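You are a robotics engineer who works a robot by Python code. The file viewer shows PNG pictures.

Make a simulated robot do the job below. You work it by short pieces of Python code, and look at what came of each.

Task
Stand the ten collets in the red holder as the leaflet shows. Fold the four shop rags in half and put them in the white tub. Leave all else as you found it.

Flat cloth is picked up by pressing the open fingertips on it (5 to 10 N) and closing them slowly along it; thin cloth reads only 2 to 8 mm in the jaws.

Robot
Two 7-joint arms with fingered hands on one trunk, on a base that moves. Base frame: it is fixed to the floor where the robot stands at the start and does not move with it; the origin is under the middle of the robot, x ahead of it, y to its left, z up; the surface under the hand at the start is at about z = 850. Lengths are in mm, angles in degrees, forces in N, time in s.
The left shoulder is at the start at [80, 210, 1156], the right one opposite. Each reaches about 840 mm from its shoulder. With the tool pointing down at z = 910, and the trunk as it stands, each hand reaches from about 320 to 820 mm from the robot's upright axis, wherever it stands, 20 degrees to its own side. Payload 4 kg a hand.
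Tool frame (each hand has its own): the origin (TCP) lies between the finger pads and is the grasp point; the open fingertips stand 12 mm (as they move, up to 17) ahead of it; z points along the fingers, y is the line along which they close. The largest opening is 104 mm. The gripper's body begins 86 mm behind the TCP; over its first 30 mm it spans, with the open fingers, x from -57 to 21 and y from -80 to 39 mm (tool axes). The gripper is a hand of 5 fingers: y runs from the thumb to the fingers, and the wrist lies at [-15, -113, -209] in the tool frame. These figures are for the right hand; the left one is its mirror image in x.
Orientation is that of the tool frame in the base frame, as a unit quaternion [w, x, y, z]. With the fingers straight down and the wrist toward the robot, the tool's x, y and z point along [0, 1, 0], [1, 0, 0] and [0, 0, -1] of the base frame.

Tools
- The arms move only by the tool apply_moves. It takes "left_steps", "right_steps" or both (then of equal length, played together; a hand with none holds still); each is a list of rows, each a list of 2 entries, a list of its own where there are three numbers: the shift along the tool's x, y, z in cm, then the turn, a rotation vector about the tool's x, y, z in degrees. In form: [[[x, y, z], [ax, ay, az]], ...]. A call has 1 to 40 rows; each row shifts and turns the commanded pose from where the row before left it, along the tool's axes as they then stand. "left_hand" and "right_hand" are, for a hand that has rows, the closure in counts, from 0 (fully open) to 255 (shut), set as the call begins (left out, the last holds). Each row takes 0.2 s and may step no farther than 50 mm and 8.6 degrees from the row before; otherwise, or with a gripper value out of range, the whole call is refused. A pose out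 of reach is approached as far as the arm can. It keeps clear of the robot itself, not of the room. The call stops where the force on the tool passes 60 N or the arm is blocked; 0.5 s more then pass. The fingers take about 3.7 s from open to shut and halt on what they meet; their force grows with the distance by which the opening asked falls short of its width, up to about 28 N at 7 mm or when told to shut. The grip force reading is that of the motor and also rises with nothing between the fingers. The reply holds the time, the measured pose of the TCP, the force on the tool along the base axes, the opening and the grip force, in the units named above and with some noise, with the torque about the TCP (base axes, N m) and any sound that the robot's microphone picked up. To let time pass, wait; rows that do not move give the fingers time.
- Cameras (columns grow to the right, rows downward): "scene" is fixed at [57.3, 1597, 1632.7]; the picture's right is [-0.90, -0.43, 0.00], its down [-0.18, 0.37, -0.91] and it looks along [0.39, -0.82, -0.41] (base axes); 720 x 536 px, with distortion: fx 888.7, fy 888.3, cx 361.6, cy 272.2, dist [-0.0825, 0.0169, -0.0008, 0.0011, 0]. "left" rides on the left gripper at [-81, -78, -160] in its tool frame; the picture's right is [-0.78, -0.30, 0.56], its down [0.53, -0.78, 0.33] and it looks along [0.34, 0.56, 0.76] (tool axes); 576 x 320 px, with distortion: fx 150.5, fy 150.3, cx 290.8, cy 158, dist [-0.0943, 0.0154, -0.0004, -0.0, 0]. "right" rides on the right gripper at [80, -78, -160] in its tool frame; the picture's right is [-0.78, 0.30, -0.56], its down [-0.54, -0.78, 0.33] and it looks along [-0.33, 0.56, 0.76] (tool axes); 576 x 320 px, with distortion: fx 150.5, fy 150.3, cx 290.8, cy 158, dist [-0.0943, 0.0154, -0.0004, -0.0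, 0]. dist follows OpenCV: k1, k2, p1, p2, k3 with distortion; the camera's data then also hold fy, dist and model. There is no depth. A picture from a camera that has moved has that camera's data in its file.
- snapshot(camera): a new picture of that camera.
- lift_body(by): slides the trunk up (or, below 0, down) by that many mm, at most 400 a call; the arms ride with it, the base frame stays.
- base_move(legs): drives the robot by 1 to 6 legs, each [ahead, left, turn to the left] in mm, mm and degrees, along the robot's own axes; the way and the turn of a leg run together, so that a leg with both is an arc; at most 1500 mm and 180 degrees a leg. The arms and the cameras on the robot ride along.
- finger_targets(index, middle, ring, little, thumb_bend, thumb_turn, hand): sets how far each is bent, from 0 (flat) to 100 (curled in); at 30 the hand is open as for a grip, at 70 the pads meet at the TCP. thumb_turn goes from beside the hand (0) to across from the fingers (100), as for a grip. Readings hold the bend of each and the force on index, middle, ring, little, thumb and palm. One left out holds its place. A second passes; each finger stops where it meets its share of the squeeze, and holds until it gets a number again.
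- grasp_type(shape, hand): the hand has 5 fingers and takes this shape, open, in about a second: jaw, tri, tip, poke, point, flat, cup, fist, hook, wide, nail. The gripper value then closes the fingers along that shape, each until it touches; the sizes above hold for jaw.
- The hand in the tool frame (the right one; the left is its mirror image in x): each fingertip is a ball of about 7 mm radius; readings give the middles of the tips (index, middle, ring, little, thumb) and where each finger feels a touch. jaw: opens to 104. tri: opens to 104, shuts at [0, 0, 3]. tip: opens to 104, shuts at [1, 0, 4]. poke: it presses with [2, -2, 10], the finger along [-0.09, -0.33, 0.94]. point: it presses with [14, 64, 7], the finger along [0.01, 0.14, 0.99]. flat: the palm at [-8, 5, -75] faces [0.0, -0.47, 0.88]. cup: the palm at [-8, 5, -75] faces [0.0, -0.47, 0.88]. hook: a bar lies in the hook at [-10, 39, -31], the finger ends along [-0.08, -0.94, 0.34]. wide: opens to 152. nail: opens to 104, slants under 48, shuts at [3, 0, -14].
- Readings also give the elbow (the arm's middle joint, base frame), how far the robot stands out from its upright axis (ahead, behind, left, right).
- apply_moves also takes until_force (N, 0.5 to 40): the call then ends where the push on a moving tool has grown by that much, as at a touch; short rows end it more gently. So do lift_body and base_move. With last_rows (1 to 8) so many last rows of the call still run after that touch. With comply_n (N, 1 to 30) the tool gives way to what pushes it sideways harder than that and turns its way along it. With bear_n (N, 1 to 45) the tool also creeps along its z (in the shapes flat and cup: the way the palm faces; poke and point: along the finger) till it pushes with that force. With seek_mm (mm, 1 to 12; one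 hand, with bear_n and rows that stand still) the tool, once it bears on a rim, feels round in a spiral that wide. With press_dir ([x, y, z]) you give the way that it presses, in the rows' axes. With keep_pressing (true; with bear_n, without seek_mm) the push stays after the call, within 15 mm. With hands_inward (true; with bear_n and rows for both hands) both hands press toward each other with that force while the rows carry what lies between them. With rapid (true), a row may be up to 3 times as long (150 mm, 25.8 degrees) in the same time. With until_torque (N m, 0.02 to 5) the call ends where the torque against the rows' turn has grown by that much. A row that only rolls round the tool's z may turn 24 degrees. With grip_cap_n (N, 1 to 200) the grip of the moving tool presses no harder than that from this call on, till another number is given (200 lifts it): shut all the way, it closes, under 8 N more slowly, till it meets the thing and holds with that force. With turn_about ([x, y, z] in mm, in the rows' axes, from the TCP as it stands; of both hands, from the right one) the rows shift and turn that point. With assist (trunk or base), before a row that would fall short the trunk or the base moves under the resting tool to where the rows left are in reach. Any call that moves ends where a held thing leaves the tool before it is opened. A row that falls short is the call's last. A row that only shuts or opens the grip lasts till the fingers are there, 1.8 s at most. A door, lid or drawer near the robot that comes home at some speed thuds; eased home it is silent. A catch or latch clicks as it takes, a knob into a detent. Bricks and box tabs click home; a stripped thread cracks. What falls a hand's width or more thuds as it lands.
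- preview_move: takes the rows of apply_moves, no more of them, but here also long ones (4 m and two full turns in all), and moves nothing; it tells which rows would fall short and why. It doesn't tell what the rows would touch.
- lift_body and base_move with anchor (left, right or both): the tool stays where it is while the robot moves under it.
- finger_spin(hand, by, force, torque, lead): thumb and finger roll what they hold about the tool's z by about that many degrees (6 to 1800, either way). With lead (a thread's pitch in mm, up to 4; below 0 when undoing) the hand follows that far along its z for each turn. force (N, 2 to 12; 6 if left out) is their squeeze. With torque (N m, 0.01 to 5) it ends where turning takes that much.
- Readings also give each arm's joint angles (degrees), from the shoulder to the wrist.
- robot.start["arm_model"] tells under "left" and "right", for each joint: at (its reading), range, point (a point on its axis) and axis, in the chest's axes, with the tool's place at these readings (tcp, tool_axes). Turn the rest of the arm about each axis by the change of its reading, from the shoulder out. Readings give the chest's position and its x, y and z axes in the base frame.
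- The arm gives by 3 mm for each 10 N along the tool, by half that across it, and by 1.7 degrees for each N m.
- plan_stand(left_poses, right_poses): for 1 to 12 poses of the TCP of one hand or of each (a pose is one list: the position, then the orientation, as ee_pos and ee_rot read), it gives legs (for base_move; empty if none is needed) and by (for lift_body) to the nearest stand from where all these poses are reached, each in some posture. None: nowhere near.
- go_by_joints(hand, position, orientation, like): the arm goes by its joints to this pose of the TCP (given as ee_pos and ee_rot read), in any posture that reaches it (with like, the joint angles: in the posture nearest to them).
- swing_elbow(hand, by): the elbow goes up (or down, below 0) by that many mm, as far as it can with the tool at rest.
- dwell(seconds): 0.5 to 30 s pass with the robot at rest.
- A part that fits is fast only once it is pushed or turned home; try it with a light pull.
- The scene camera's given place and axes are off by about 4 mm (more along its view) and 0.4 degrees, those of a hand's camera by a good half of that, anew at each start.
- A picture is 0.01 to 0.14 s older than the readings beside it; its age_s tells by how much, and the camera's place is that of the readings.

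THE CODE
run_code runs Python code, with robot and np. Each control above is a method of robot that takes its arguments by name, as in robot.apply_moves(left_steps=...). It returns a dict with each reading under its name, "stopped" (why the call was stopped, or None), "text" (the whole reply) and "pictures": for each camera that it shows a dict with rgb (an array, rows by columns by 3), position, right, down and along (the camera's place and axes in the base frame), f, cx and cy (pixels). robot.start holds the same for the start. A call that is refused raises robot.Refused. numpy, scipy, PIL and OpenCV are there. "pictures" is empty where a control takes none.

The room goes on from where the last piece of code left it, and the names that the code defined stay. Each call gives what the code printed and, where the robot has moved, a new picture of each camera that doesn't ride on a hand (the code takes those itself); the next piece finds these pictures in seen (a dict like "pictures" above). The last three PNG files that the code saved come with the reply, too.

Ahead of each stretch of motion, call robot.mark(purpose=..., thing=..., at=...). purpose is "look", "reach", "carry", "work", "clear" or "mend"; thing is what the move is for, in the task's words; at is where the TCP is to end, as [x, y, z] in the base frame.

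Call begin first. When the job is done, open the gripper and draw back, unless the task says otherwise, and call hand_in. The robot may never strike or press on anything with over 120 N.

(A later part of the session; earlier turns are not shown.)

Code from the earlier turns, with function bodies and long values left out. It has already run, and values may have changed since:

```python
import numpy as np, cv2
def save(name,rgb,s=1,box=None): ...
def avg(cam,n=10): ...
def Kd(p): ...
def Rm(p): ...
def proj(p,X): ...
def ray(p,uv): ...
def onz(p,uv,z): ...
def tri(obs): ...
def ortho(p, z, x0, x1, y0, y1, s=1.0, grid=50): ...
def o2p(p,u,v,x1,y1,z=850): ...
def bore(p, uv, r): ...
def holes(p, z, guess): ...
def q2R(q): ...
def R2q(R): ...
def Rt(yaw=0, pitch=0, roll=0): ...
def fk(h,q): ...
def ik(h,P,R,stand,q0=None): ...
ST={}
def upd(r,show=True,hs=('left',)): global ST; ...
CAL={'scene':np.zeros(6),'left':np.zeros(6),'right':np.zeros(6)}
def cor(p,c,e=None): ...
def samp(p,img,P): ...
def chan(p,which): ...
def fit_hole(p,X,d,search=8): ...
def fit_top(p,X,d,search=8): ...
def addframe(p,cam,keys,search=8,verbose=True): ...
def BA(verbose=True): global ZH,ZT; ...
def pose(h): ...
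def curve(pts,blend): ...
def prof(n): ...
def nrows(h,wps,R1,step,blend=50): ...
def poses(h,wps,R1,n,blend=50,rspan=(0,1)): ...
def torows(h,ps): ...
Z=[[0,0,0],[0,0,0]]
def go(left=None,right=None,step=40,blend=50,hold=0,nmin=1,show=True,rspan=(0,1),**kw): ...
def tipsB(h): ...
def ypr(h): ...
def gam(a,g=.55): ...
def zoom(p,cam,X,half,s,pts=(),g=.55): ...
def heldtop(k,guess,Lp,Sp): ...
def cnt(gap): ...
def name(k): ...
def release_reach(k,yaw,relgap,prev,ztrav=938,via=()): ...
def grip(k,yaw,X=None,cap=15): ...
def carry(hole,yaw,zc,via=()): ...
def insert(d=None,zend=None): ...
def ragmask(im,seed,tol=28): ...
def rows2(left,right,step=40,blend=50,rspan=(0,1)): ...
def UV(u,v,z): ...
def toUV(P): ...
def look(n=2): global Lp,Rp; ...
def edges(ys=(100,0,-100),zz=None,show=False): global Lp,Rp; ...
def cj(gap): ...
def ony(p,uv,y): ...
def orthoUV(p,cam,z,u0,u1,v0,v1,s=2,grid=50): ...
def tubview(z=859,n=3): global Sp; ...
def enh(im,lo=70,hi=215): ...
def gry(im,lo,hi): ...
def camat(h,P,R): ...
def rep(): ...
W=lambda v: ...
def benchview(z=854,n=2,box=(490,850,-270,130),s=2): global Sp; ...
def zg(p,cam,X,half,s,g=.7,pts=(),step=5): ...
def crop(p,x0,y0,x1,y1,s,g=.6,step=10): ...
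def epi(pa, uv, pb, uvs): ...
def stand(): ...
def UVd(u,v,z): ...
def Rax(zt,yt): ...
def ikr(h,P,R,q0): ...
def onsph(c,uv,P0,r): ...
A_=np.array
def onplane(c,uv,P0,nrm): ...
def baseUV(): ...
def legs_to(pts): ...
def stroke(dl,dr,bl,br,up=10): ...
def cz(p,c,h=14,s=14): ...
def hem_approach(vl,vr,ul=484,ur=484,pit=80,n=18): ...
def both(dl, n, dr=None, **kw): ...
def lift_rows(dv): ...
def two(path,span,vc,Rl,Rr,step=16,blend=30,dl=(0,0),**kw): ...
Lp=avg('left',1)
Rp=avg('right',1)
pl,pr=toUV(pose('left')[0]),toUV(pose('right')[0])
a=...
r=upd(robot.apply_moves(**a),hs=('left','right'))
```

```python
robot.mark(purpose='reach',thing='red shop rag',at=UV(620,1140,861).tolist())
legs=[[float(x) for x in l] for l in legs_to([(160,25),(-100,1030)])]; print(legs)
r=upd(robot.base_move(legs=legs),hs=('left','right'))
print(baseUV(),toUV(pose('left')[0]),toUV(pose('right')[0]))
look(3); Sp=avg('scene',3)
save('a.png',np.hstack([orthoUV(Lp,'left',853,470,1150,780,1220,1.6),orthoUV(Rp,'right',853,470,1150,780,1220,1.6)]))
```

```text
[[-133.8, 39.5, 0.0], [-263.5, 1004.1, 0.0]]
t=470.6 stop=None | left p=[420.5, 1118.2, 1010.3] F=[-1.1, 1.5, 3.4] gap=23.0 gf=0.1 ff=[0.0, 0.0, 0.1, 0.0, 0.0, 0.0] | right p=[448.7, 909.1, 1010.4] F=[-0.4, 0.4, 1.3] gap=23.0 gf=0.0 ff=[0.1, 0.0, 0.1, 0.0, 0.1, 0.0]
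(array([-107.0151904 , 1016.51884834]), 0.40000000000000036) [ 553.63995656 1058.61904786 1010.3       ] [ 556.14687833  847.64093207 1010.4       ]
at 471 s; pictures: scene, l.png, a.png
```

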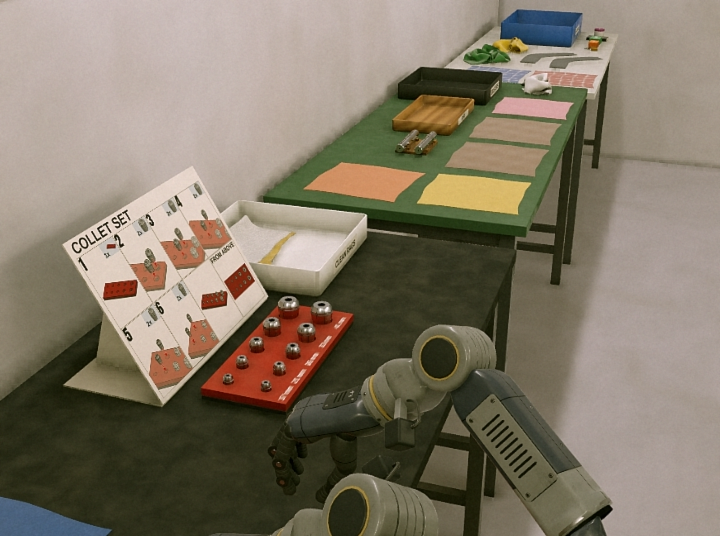

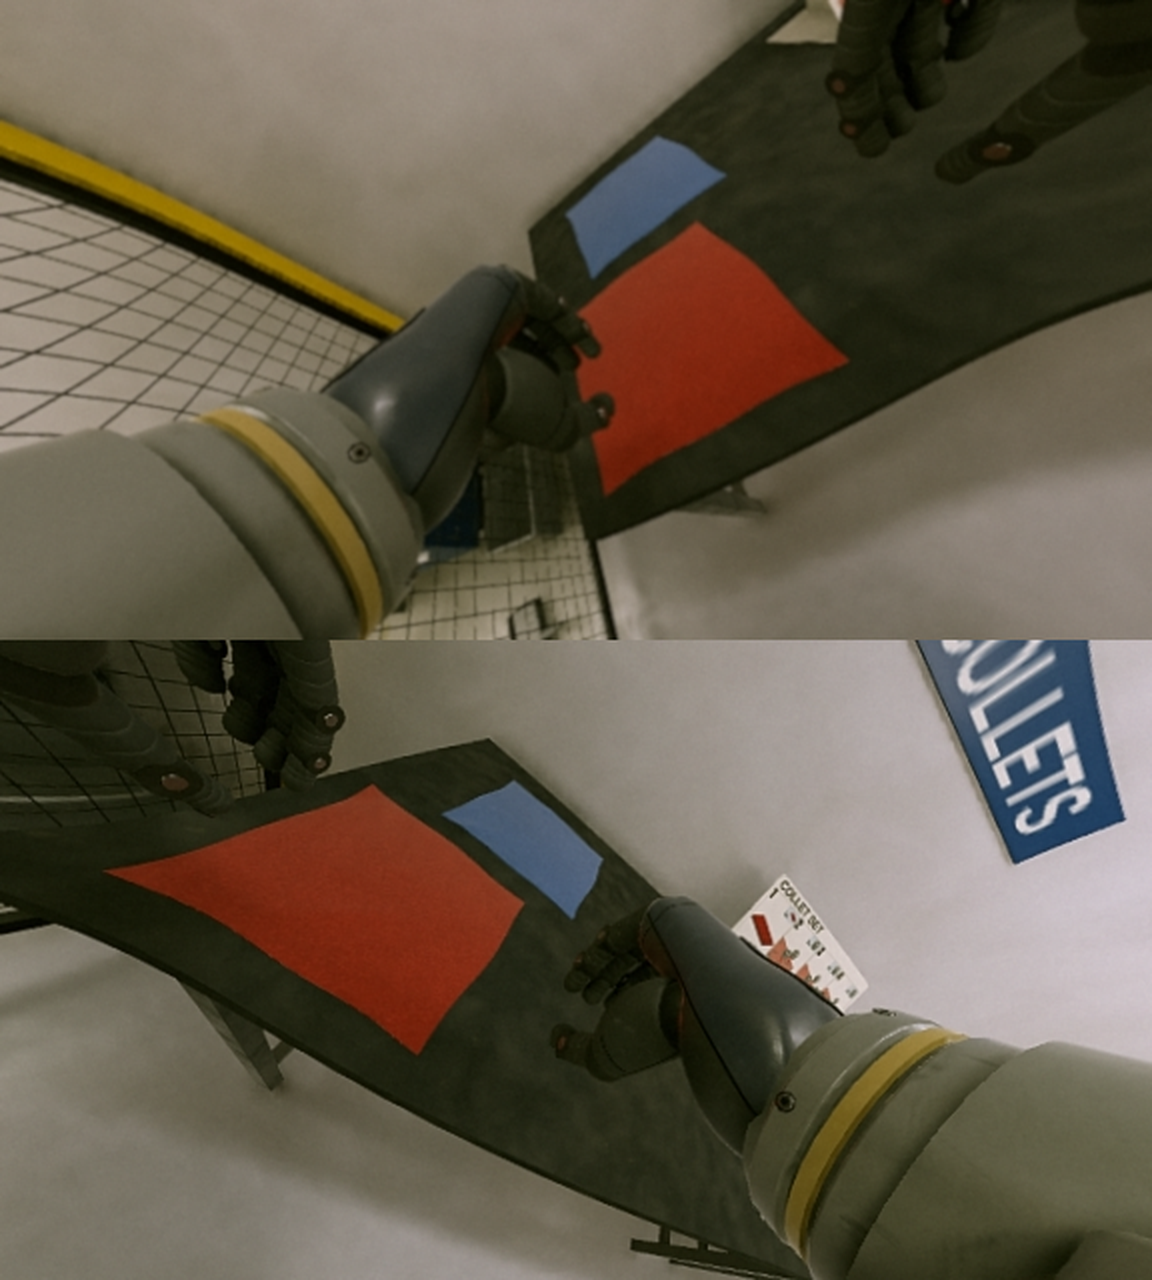

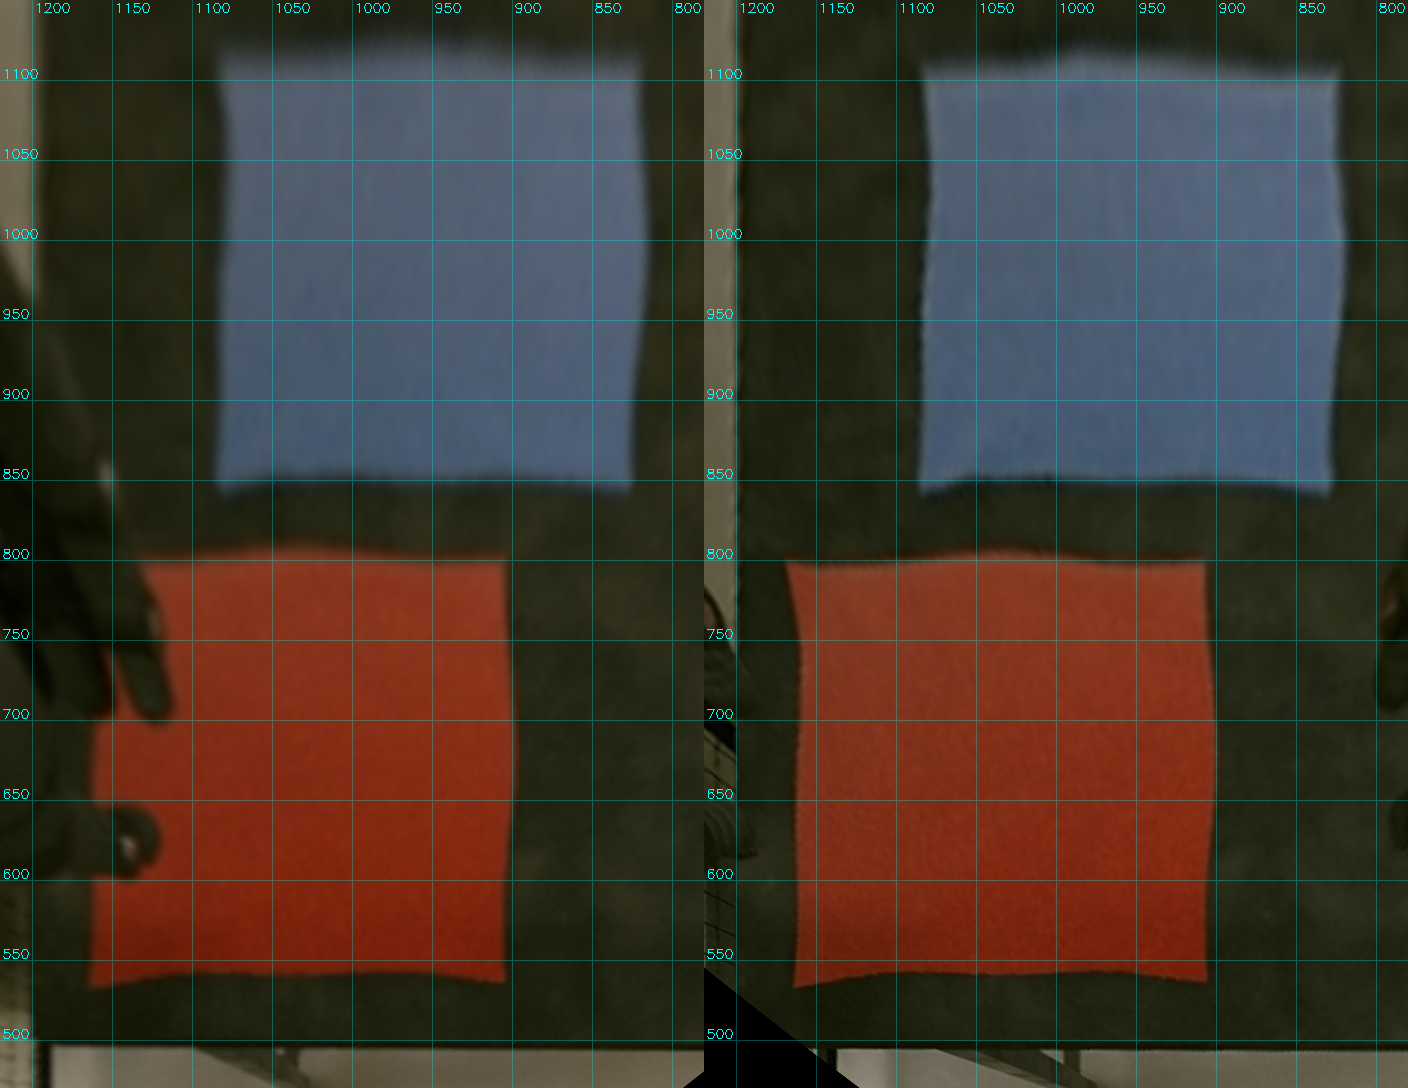

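```python
cl,cr=cor(Lp,CAL['left']),cor(Rp,CAL['right'])
for uv in ((296,272),(305,318)):
    for z in (0,100): print(uv,z,toUV(onplane(cl,uv,A_([0,0,z]),A_([0,0,1.]))).round())
for uv in ((0,143),(22,140)):
    for z in (0,100): print('R',uv,z,toUV(onplane(cr,uv,A_([0,0,z]),A_([0,0,1.]))).round())
print({k:v for k,v in ST.items() if 'elbow' in k or 'stands' in k or 'chest' in k or 'out' in k})
print(toUV(A_(ST['left_elbow'])) if 'left_elbow' in ST else None)
print(ST['text'])
save('a.png',np.hstack([orthoUV(Lp,'left',852.5,480,660,880,1200,2.4),orthoUV(Rp,'right',852.5,480,660,880,1200,2.4)]))
```

```text
(296, 272) 0 [ 644. 1783.    0.]
(296, 272) 100 [ 626. 1713.  100.]
(305, 318) 0 [ 364. 1791.    0.]
(305, 318) 100 [ 371. 1721.  100.]
R (0, 143) 0 [ 615. 1790.    0.]
R (0, 143) 100 [ 600. 1714.  100.]
R (22, 140) 0 [ 651. 1784.    0.]
R (22, 140) 100 [ 633. 1708.  100.]
{'left_elbow': [83.0, 1347.0, 1099.0], 'right_elbow': [72.0, 992.0, 1040.0], 'stands out': [720.0, 270.0, 380.0, 300.0], 'chest position': [-228.3, 995.2, 1156.1], 'chest axes': [[0.9913, 0.1316, -0.0036], [-0.1316, 0.9913, 0.0002], [0.0036, 0.0002, 1.0]], "left joints allow a turn about the tool's z of": [100.0, -90.0], "right joints allow a turn about the tool's z of": [120.0, -100.0]}
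[ 246.53933615 1326.84451076 1099.        ]
t: 470.6
left_ee_pos: [420.5, 1118.2, 1010.3]
left_ee_rot: [0.072, 0.68, 0.726, 0.076]
left_force: [-1.1, 1.5, 3.4]
left_moment: [-0.15, 0.23, -0.03]
left_finger_gap: 23.0
left_finger_force: 0.1
left_shape: jaw
left_bend: [61.0, 61.0, 62.0, 61.0, 61.0, 100.0]
left_finger forces: [0.0, 0.0, 0.1, 0.0, 0.0, 0.0]
left_fingertips: [[-5.8, 18.4, 4.2], [11.0, 18.1, 4.3], [28.3, 19.5, 0.4], [42.9, 20.6, -12.0], [-0.4, -19.8, 3.1]]
left_joint angles: [15.6, 80.5, -69.1, 74.8, 37.0, -74.9, 50.5]
left_elbow: [83.0, 1347.0, 1099.0]
right_ee_pos: [448.7, 909.1, 1010.4]
right_ee_rot: [0.066, 0.628, 0.771, 0.083]
right_force: [-0.4, 0.4, 1.3]
right_moment: [-0.03, 0.09, -0.01]
right_finger_gap: 23.0
right_finger_force: 0.0
right_shape: jaw
right_bend: [62.0, 62.0, 61.0, 62.0, 61.0, 100.0]
right_finger forces: [0.1, 0.0, 0.1, 0.0, 0.1, 0.0]
right_fingertips: [[6.1, 18.1, 3.7], [-10.6, 18.0, 3.9], [-28.3, 18.5, -0.5], [-42.1, 20.2, -12.2], [-0.6, -18.9, 3.4]]
right_joint angles: [-33.7, 69.4, 55.0, 81.7, -32.4, -77.8, -33.4]
right_elbow: [72.0, 992.0, 1040.0]
trunk travel left (down, up): [-531.0, 309.0]
robot x, y, heading: [-230.1, 995.9, 7.4]
stands out: [720.0, 270.0, 380.0, 300.0]
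chest position: [-228.3, 995.2, 1156.1]
chest axes: [[0.9913, 0.1316, -0.0036], [-0.1316, 0.9913, 0.0002], [0.0036, 0.0002, 1.0]]
at 471 s; pictures: a.png
```

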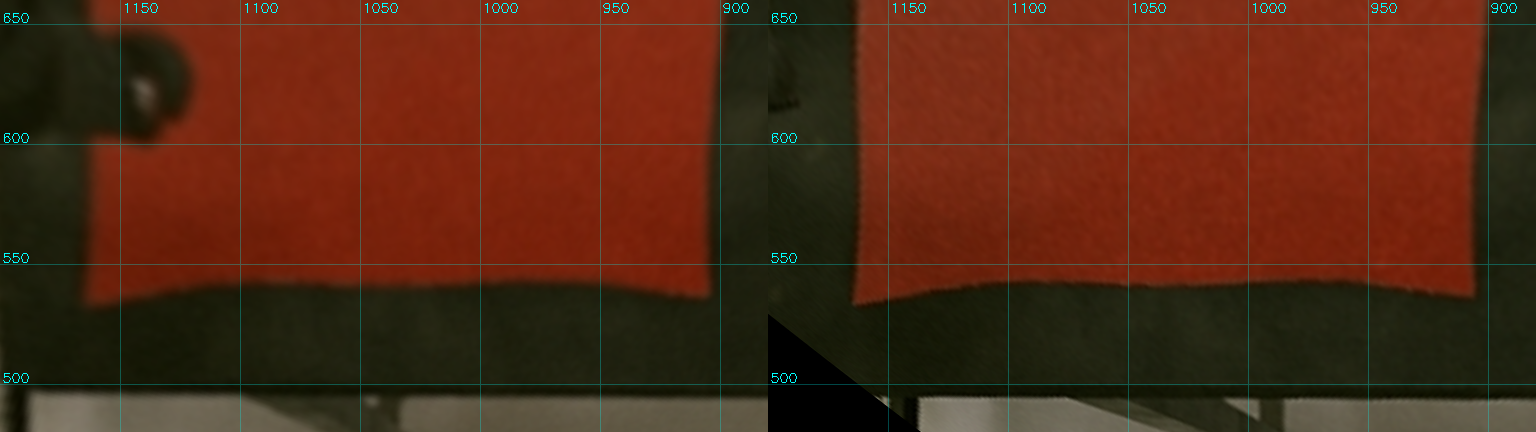

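```python
robot.mark(purpose='reach',thing='red shop rag',at=UV(630,1138,861).tolist())
a=rows2(([UV(625,1134,915),UV(630,1138,869)],Rt(7-4,0,0)),([UV(625,926,915),UV(630,930,869)],Rt(7+4,0,0)),step=28,blend=30)
for h in('left','right'):
    a[h+'_steps']+= [[[0,0,.4],[0,0,0]]]*2
pv=robot.preview_move(**a); print(pv['text'][:400])
```

```text
every row is in reach
left fingertips at the last pose, as now bent (base frame): [[505.0, 1202.0, 857.0], [504.0, 1219.0, 857.0], [504.0, 1236.0, 861.0], [505.0, 1251.0, 873.0], [468.0, 1206.0, 858.0]]
right fingertips at the last pose, as now bent (base frame): [[528.0, 1009.0, 857.0], [531.0, 993.0, 857.0], [536.0, 976.0, 861.0], [539.0, 963.0, 873.0], [493.0, 996.0, 858.0]]
at 471 s; pictures: scene
```

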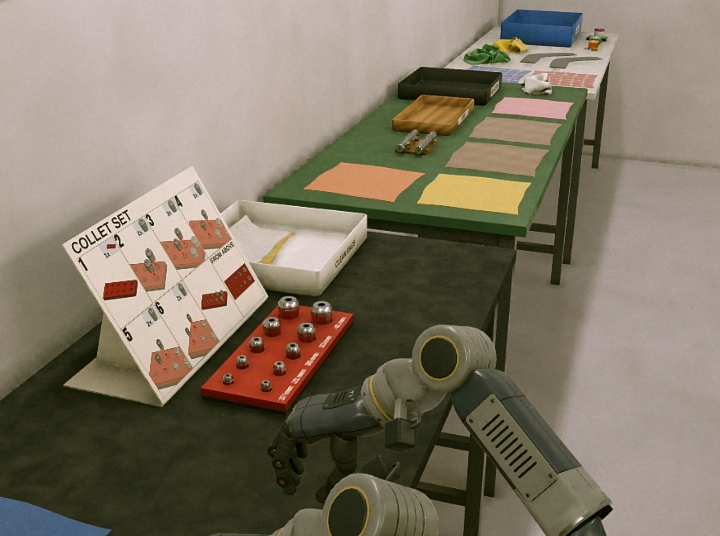

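```python
r=upd(robot.apply_moves(**a,left_hand=cj(4),right_hand=cj(4)),hs=('left','right'))
print(toUV(pose('left')[0]),toUV(pose('right')[0]))
def drag(dl,dr,step=12):
    n=int(np.ceil(max(dl,dr)/step))+1; w=np.diff(np.r_[0,prof(n)]); a={}
    for h,d in(('left',dl),('right',dr)):
        Rm=pose(h)[1]; a[h+'_steps']=[[(Rm.T@UV(-d*k,0,0)/10).round(4).tolist(),[0,0,0]] for k in w]
    return upd(robot.apply_moves(**a),hs=('left','right'))
if not r['stopped'] and max(r['left_force'][2],r['right_force'][2])<14:
    robot.mark(purpose='work',thing='red shop rag',at=UV(560,1138,861).tolist())
    drag(70,70)
    print(toUV(pose('left')[0]),toUV(pose('right')[0]))
benchview(853,2,(440,820,880,1200),2.2)
```

```text
t=473.0 stop=None | left p=[487.2, 1207.0, 862.7] F=[0.6, 1.0, 5.9] gap=5.0 gf=0.1 ff=[0.0, 0.1, 0.0, 0.0, 0.0, 0.1] | right p=[511.9, 1001.0, 862.6] F=[0.2, -0.1, 1.8] gap=4.0 gf=0.0 ff=[0.1, 0.0, 0.1, 0.0, 0.0, 0.1]
[ 630.66478257 1138.62846092  862.7       ] [630.07558777 931.1537809  862.6       ]
t=474.8 stop=None | left p=[418.0, 1198.6, 863.2] F=[2.7, 1.5, 5.8] gap=5.4 gf=0.1 ff=[0.1, 0.0, 0.0, 0.0, 0.0, 0.0] | right p=[442.3, 992.0, 862.5] F=[1.3, 0.5, 5.0] gap=5.0 gf=0.0 ff=[0.0, 0.0, 0.0, 0.1, 0.0, 0.0]
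[ 560.95688639 1138.72443181  863.2       ] [559.89755153 930.70297184 862.5       ]
at 475 s; pictures: scene, l.png, a.png, b.png
```

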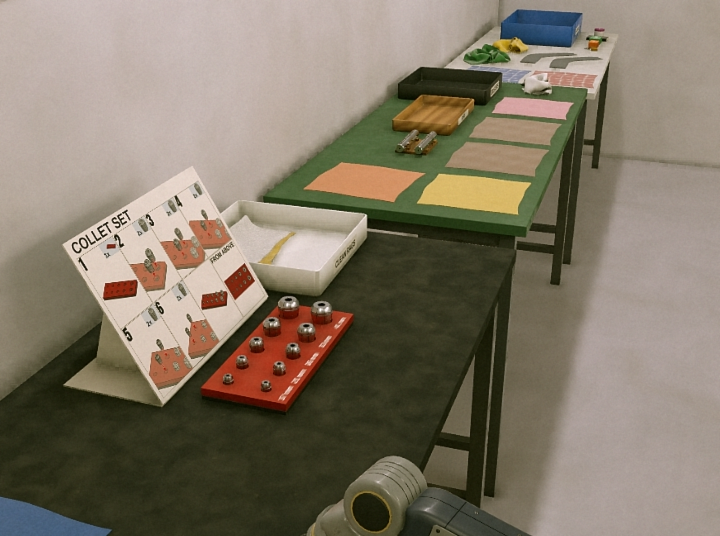

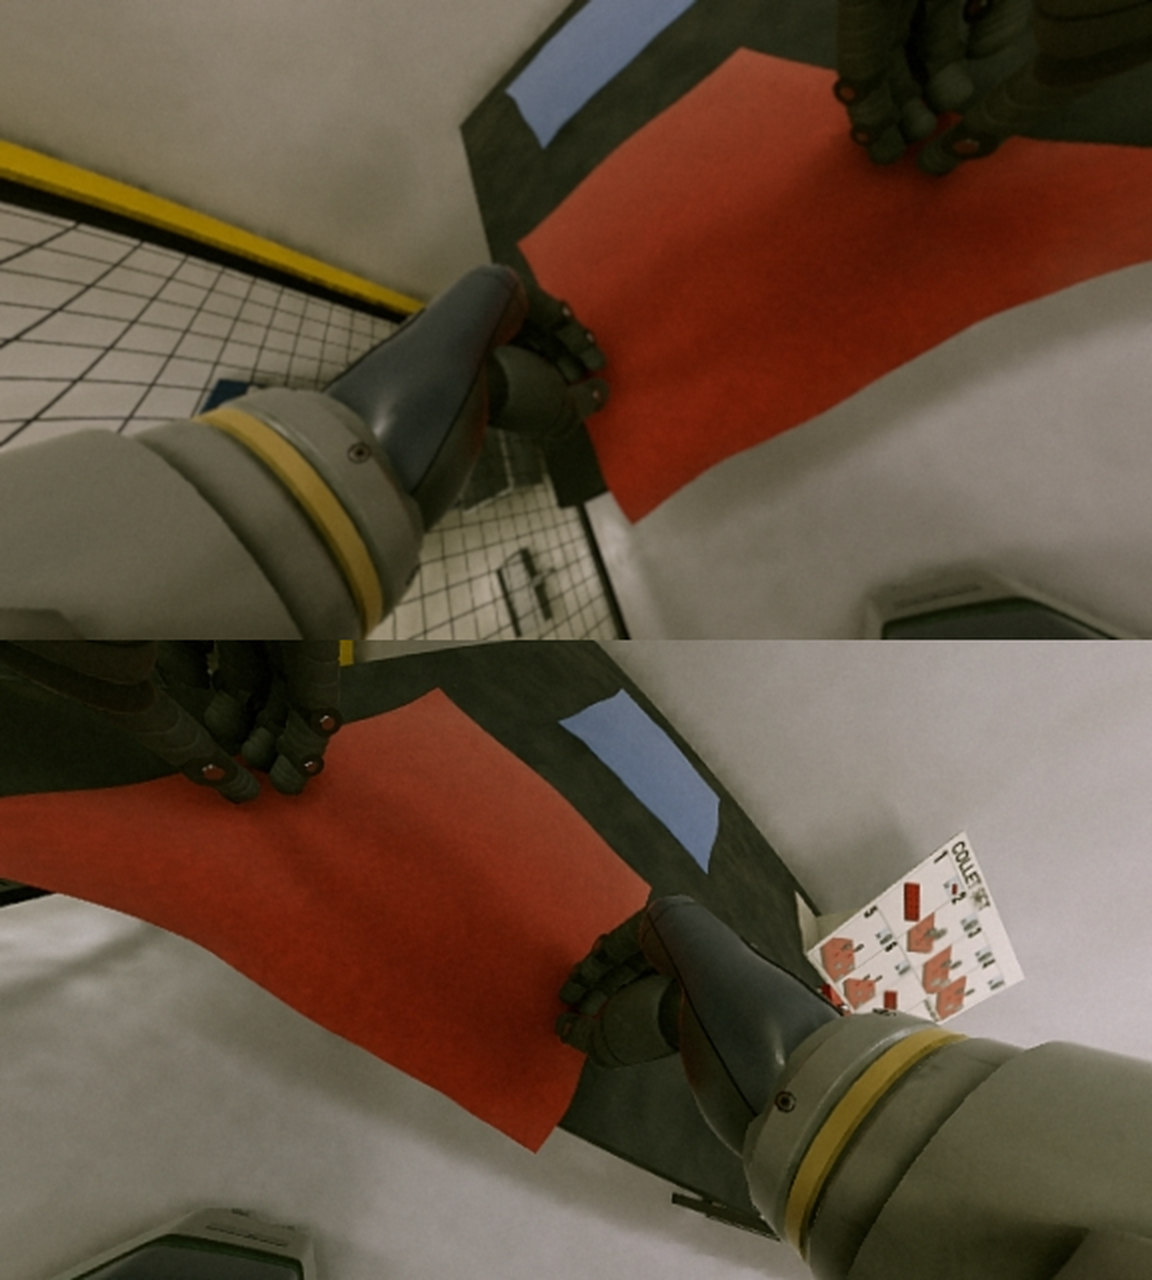

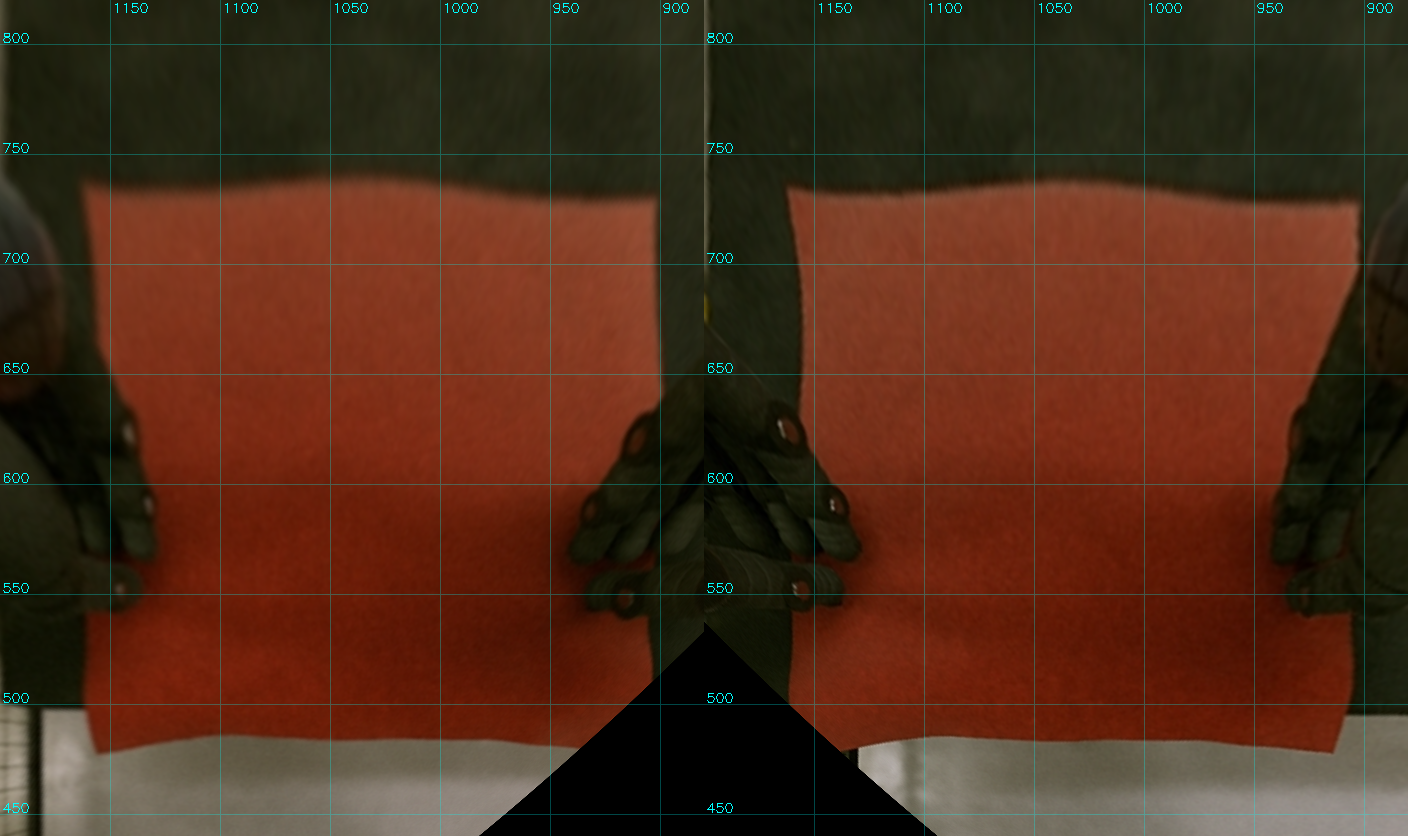

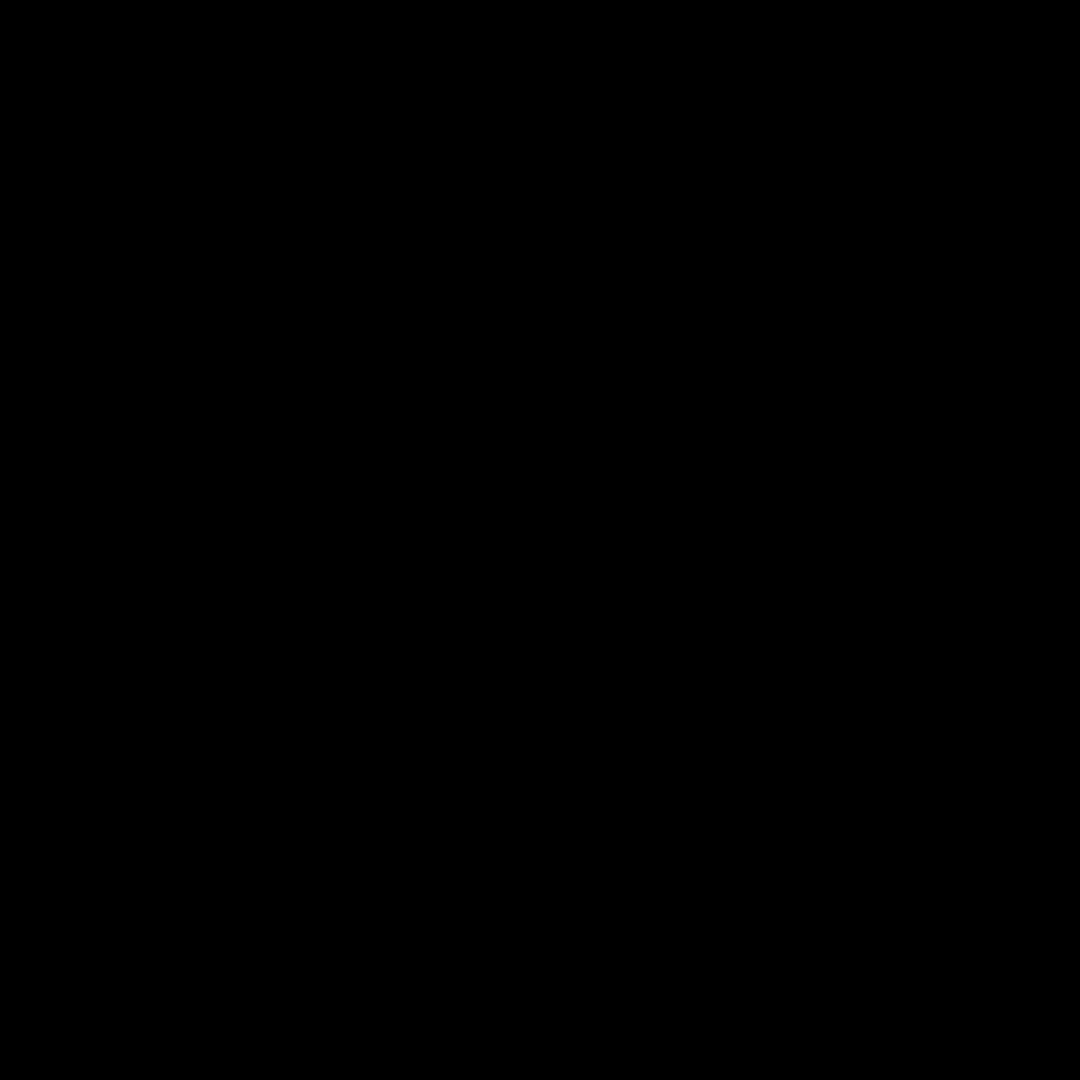

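```python
cl,cr=cor(Lp,CAL['left']),cor(Rp,CAL['right'])
nv=UV(0,1,0)
for v in (1160,1163,1166): print('L',v,toUV(onplane(cl,(317,261),UV(0,v,0),nv)).round(1))
for v in (903,905,907): print('R',v,toUV(onplane(cr,(268.5,256),UV(0,v,0),nv)).round(1))
print(toUV(onplane(cl,(304,244.5),A_([0,0,852.]),A_([0,0,1.]))).round(1), toUV(onplane(cr,(279,242),A_([0,0,852.]),A_([0,0,1.]))).round(1))
a=hem_approach(1143,923)
print(len(a['left_steps']), max(np.linalg.norm(x[1]) for k in a for x in a[k]), max(np.linalg.norm(x[0]) for k in a for x in a[k]))
pv=robot.preview_move(**a); print(pv['text'][:600])
```

```text
L 1160 [ 477.3 1160.   841.5]
L 1163 [ 477.3 1163.   835.8]
L 1166 [ 477.2 1166.   830.1]
R 903 [478.8 903.  835. ]
R 905 [478.7 905.  838.7]
R 907 [478.6 907.  842.4]
[ 498.2 1162.1  852. ] [496.1 906.3 852. ]
19 6.634379726847115 1.1303202245381616
every row is in reach
left fingertips at the last pose, as now bent (base frame): [[346.0, 1188.0, 860.0], [345.0, 1205.0, 861.0], [341.0, 1222.0, 862.0], [329.0, 1235.0, 866.0], [341.0, 1194.0, 841.0]]
right fingertips at the last pose, as now bent (base frame): [[372.0, 981.0, 861.0], [375.0, 965.0, 861.0], [375.0, 947.0, 861.0], [367.0, 931.0, 866.0], [369.0, 974.0, 842.0]]
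at 475 s; pictures: scene
```

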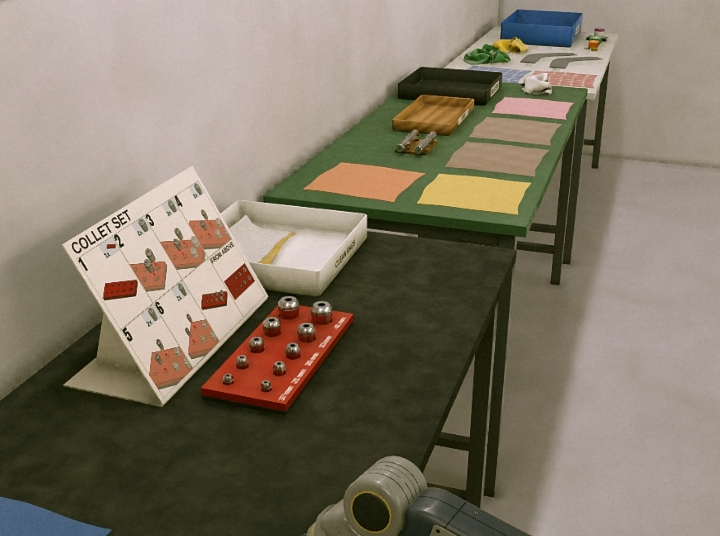

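```python
robot.mark(purpose='reach',thing='red shop rag',at=UV(484,1143,852).tolist())
r=upd(robot.apply_moves(**a,left_hand=cj(60),right_hand=cj(60)),hs=('left','right'))
print(toUV(pose('left')[0]),toUV(pose('right')[0])); rep()
look(3)
save('c.png',np.hstack([crop(Lp,250,130,370,260,6,g=.7),crop(Rp,210,130,330,260,6,g=.7)]))
```

```text
t=481.9 stop=None | left p=[340.0, 1193.1, 852.1] F=[-1.1, 1.0, 6.2] gap=59.0 gf=0.0 ff=[0.1, 0.1, 0.1, 0.1, 0.1, 0.0] | right p=[367.3, 974.3, 853.2] F=[0.4, -0.5, 1.2] gap=59.4 gf=0.1 ff=[0.0, 0.0, 0.1, 0.0, 0.1, 0.1]
[ 482.86800517 1142.77123677  852.1       ] [483.29950278 922.27510571 853.2       ]
left M [0.05, 0.85, -0.06] meanF [0.79, 1.38, 4.62] [[492.0, 1136.0, 888.0], [494.0, 1153.0, 888.0], [478.0, 1143.0, 814.0]]
right M [0.18, 0.22, 0.3] meanF [-0.24, 1.16, 1.16] [[493.0, 930.0, 888.0], [495.0, 912.0, 890.0], [479.0, 922.0, 815.0]]
at 482 s; pictures: scene, l.png, c.png
```

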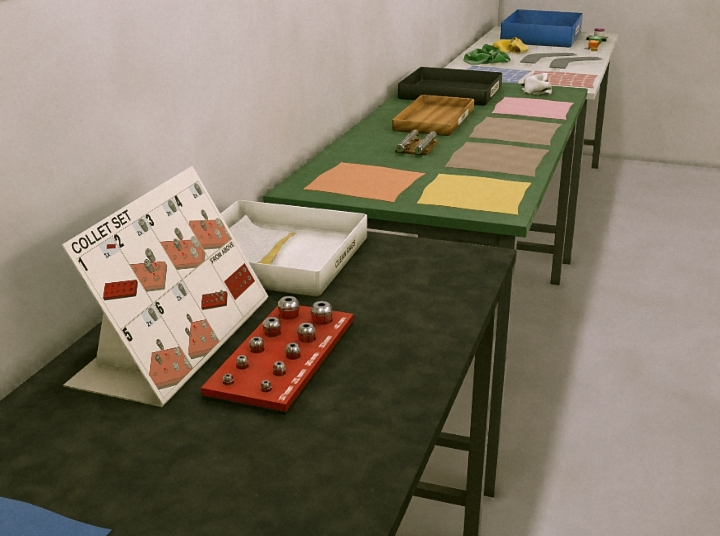

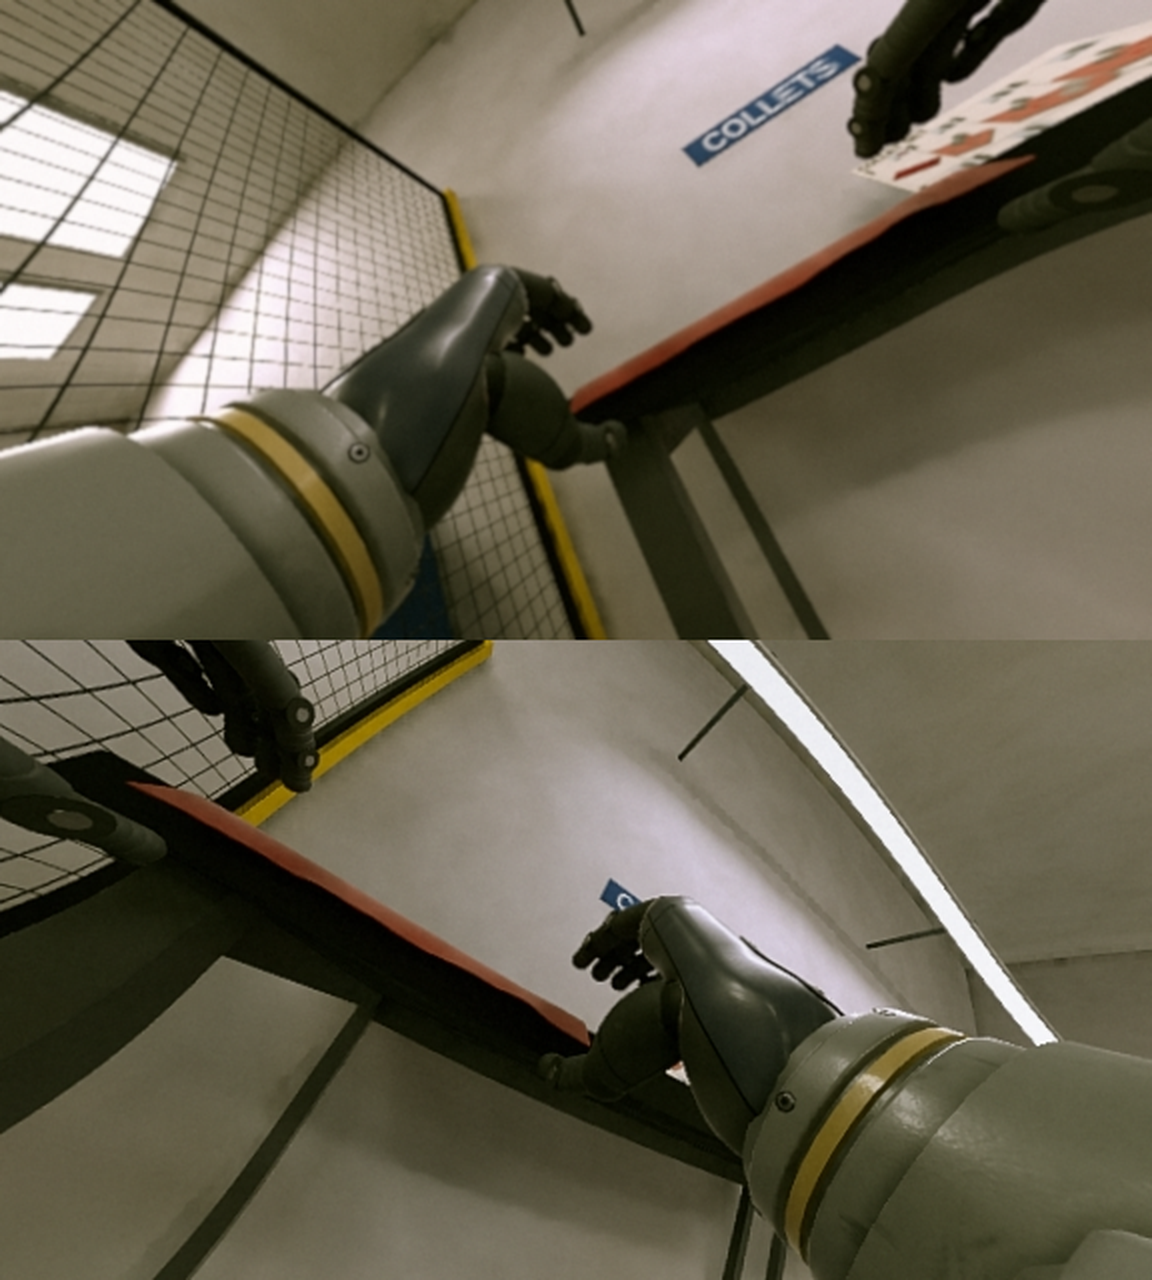

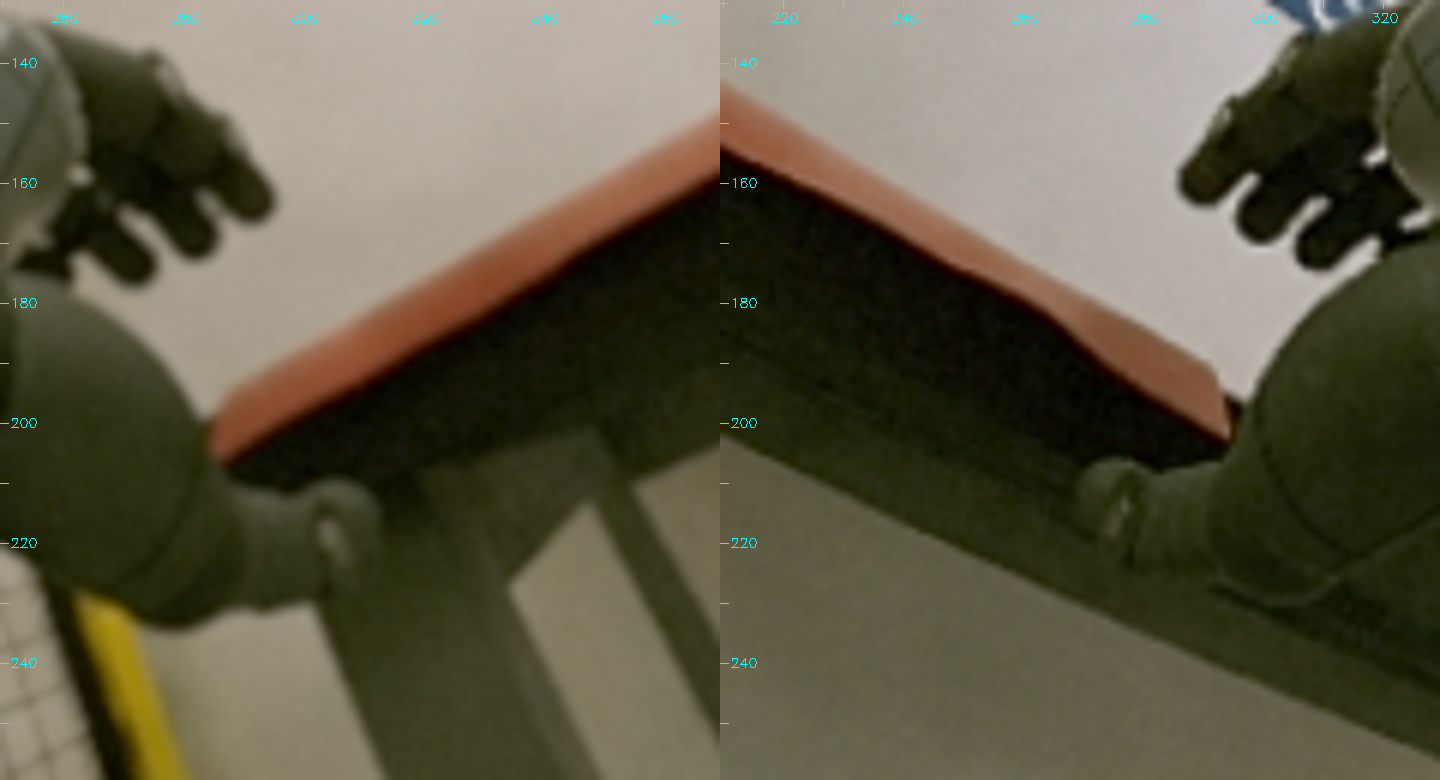

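```python
cl,cr=cor(Lp,CAL['left']),cor(Rp,CAL['right'])
save('c.png',np.hstack([crop(Lp,490,55,540,105,12,g=.7),crop(Rp,45,50,95,100,12,g=.7)]))
for nm,a_,b_ in (('L',(284.5,207),(63,70.5)),('R',(518,78.5),(294.5,203))):
    X,e=tri([(cl,A_(a_)),(cr,A_(b_))]); print(nm,toUV(X).round(1),e)
nu=UV(1,0,0)
for uv in ((290,205),(300,199.5),(320,188),(350,170)): print(uv,toUV(onplane(cl,uv,UV(477,0,0),nu)).round(1))
for uv in ((290,200),(275,191),(262,181),(240,170)): print(uv,toUV(onplane(cr,uv,UV(478,0,0),nu)).round(1))
```

```text
L [ 477.8 1163.4  834.2] [array([0. , 0.1]), array([ 0.1, -0.1])]
R [476.8 906.4 833.8] [array([0.2, 0.1]), array([ 0.1, -0.1])]
(290, 205) [ 477.  1155.2  833.3]
(300, 199.5) [ 477.  1140.7  833.7]
(320, 188) [ 477.  1113.1  834.7]
(350, 170) [ 477.  1074.6  836.4]
(290, 200) [478.  912.9 834.4]
(275, 191) [478.  935.  835.3]
(262, 181) [478.  954.3 838.2]
(240, 170) [478.  981.9 836.8]
at 482 s; pictures: c.png
```

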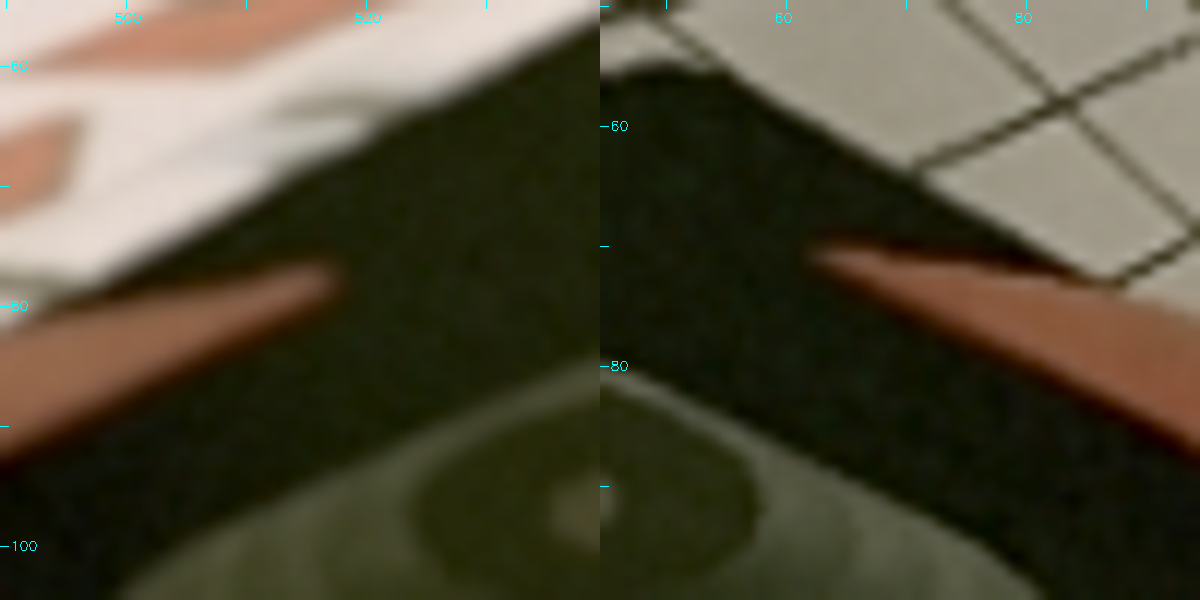

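```python
def both3(dl,dr,n,**kw):
    out={}
    for h,d in(('left',dl),('right',dr)):
        p0=pose(h)[0]; out[h+'_steps']=torows(h,poses(h,[p0+UV(*x) for x in d],None,n,4))
    return out
a=both3([(9,1,-1)],[(8.5,2.5,-2)],3)
r=upd(robot.apply_moves(**a),hs=('left','right'))
r=both([(-2,1),(-9,1.5)],9,[(-2,1),(-9,1.5)],left_hand=cj(16),right_hand=cj(16))
print(toUV(pose('left')[0]),toUV(pose('right')[0])); rep()
look(3)
save('c.png',np.hstack([crop(Lp,250,130,370,260,6,g=.7),crop(Rp,210,130,330,260,6,g=.7)]))
save('d.png',np.hstack([crop(Lp,400,20,540,120,5,g=.7),crop(Rp,30,20,170,120,5,g=.7)]))
```

```text
t=483.0 stop=None | left p=[348.8, 1195.6, 851.0] F=[0.0, 1.9, 5.2] gap=59.0 gf=0.0 ff=[0.0, 0.1, 0.0, 0.0, 0.1, 0.0] | right p=[375.8, 978.2, 850.7] F=[1.0, -2.2, 1.3] gap=59.4 gf=0.0 ff=[0.1, 0.0, 0.0, 0.1, 0.0, 0.0]
t=486.1 stop=None | left p=[339.7, 1194.6, 853.2] F=[-0.2, 1.4, 6.0] gap=17.6 gf=0.1 ff=[0.1, 0.1, 0.0, 0.1, 0.1, 0.1] | right p=[366.8, 976.9, 852.2] F=[1.3, -0.5, 1.2] gap=15.5 gf=0.2 ff=[0.0, 0.1, 0.1, 0.0, 0.1, 0.1]
[ 482.75304534 1144.2966168   853.2       ] [483.12008999 924.91666038 852.2       ]
left M [0.19, 0.8, -0.17] meanF [0.79, 1.38, 4.62] [[488.0, 1138.0, 868.0], [490.0, 1155.0, 867.0], [483.0, 1144.0, 837.0]]
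right M [0.18, 0.11, 0.39] meanF [-0.24, 1.16, 1.16] [[489.0, 932.0, 866.0], [491.0, 915.0, 868.0], [483.0, 925.0, 835.0]]
at 486 s; pictures: scene, l.png, c.png, d.png
```

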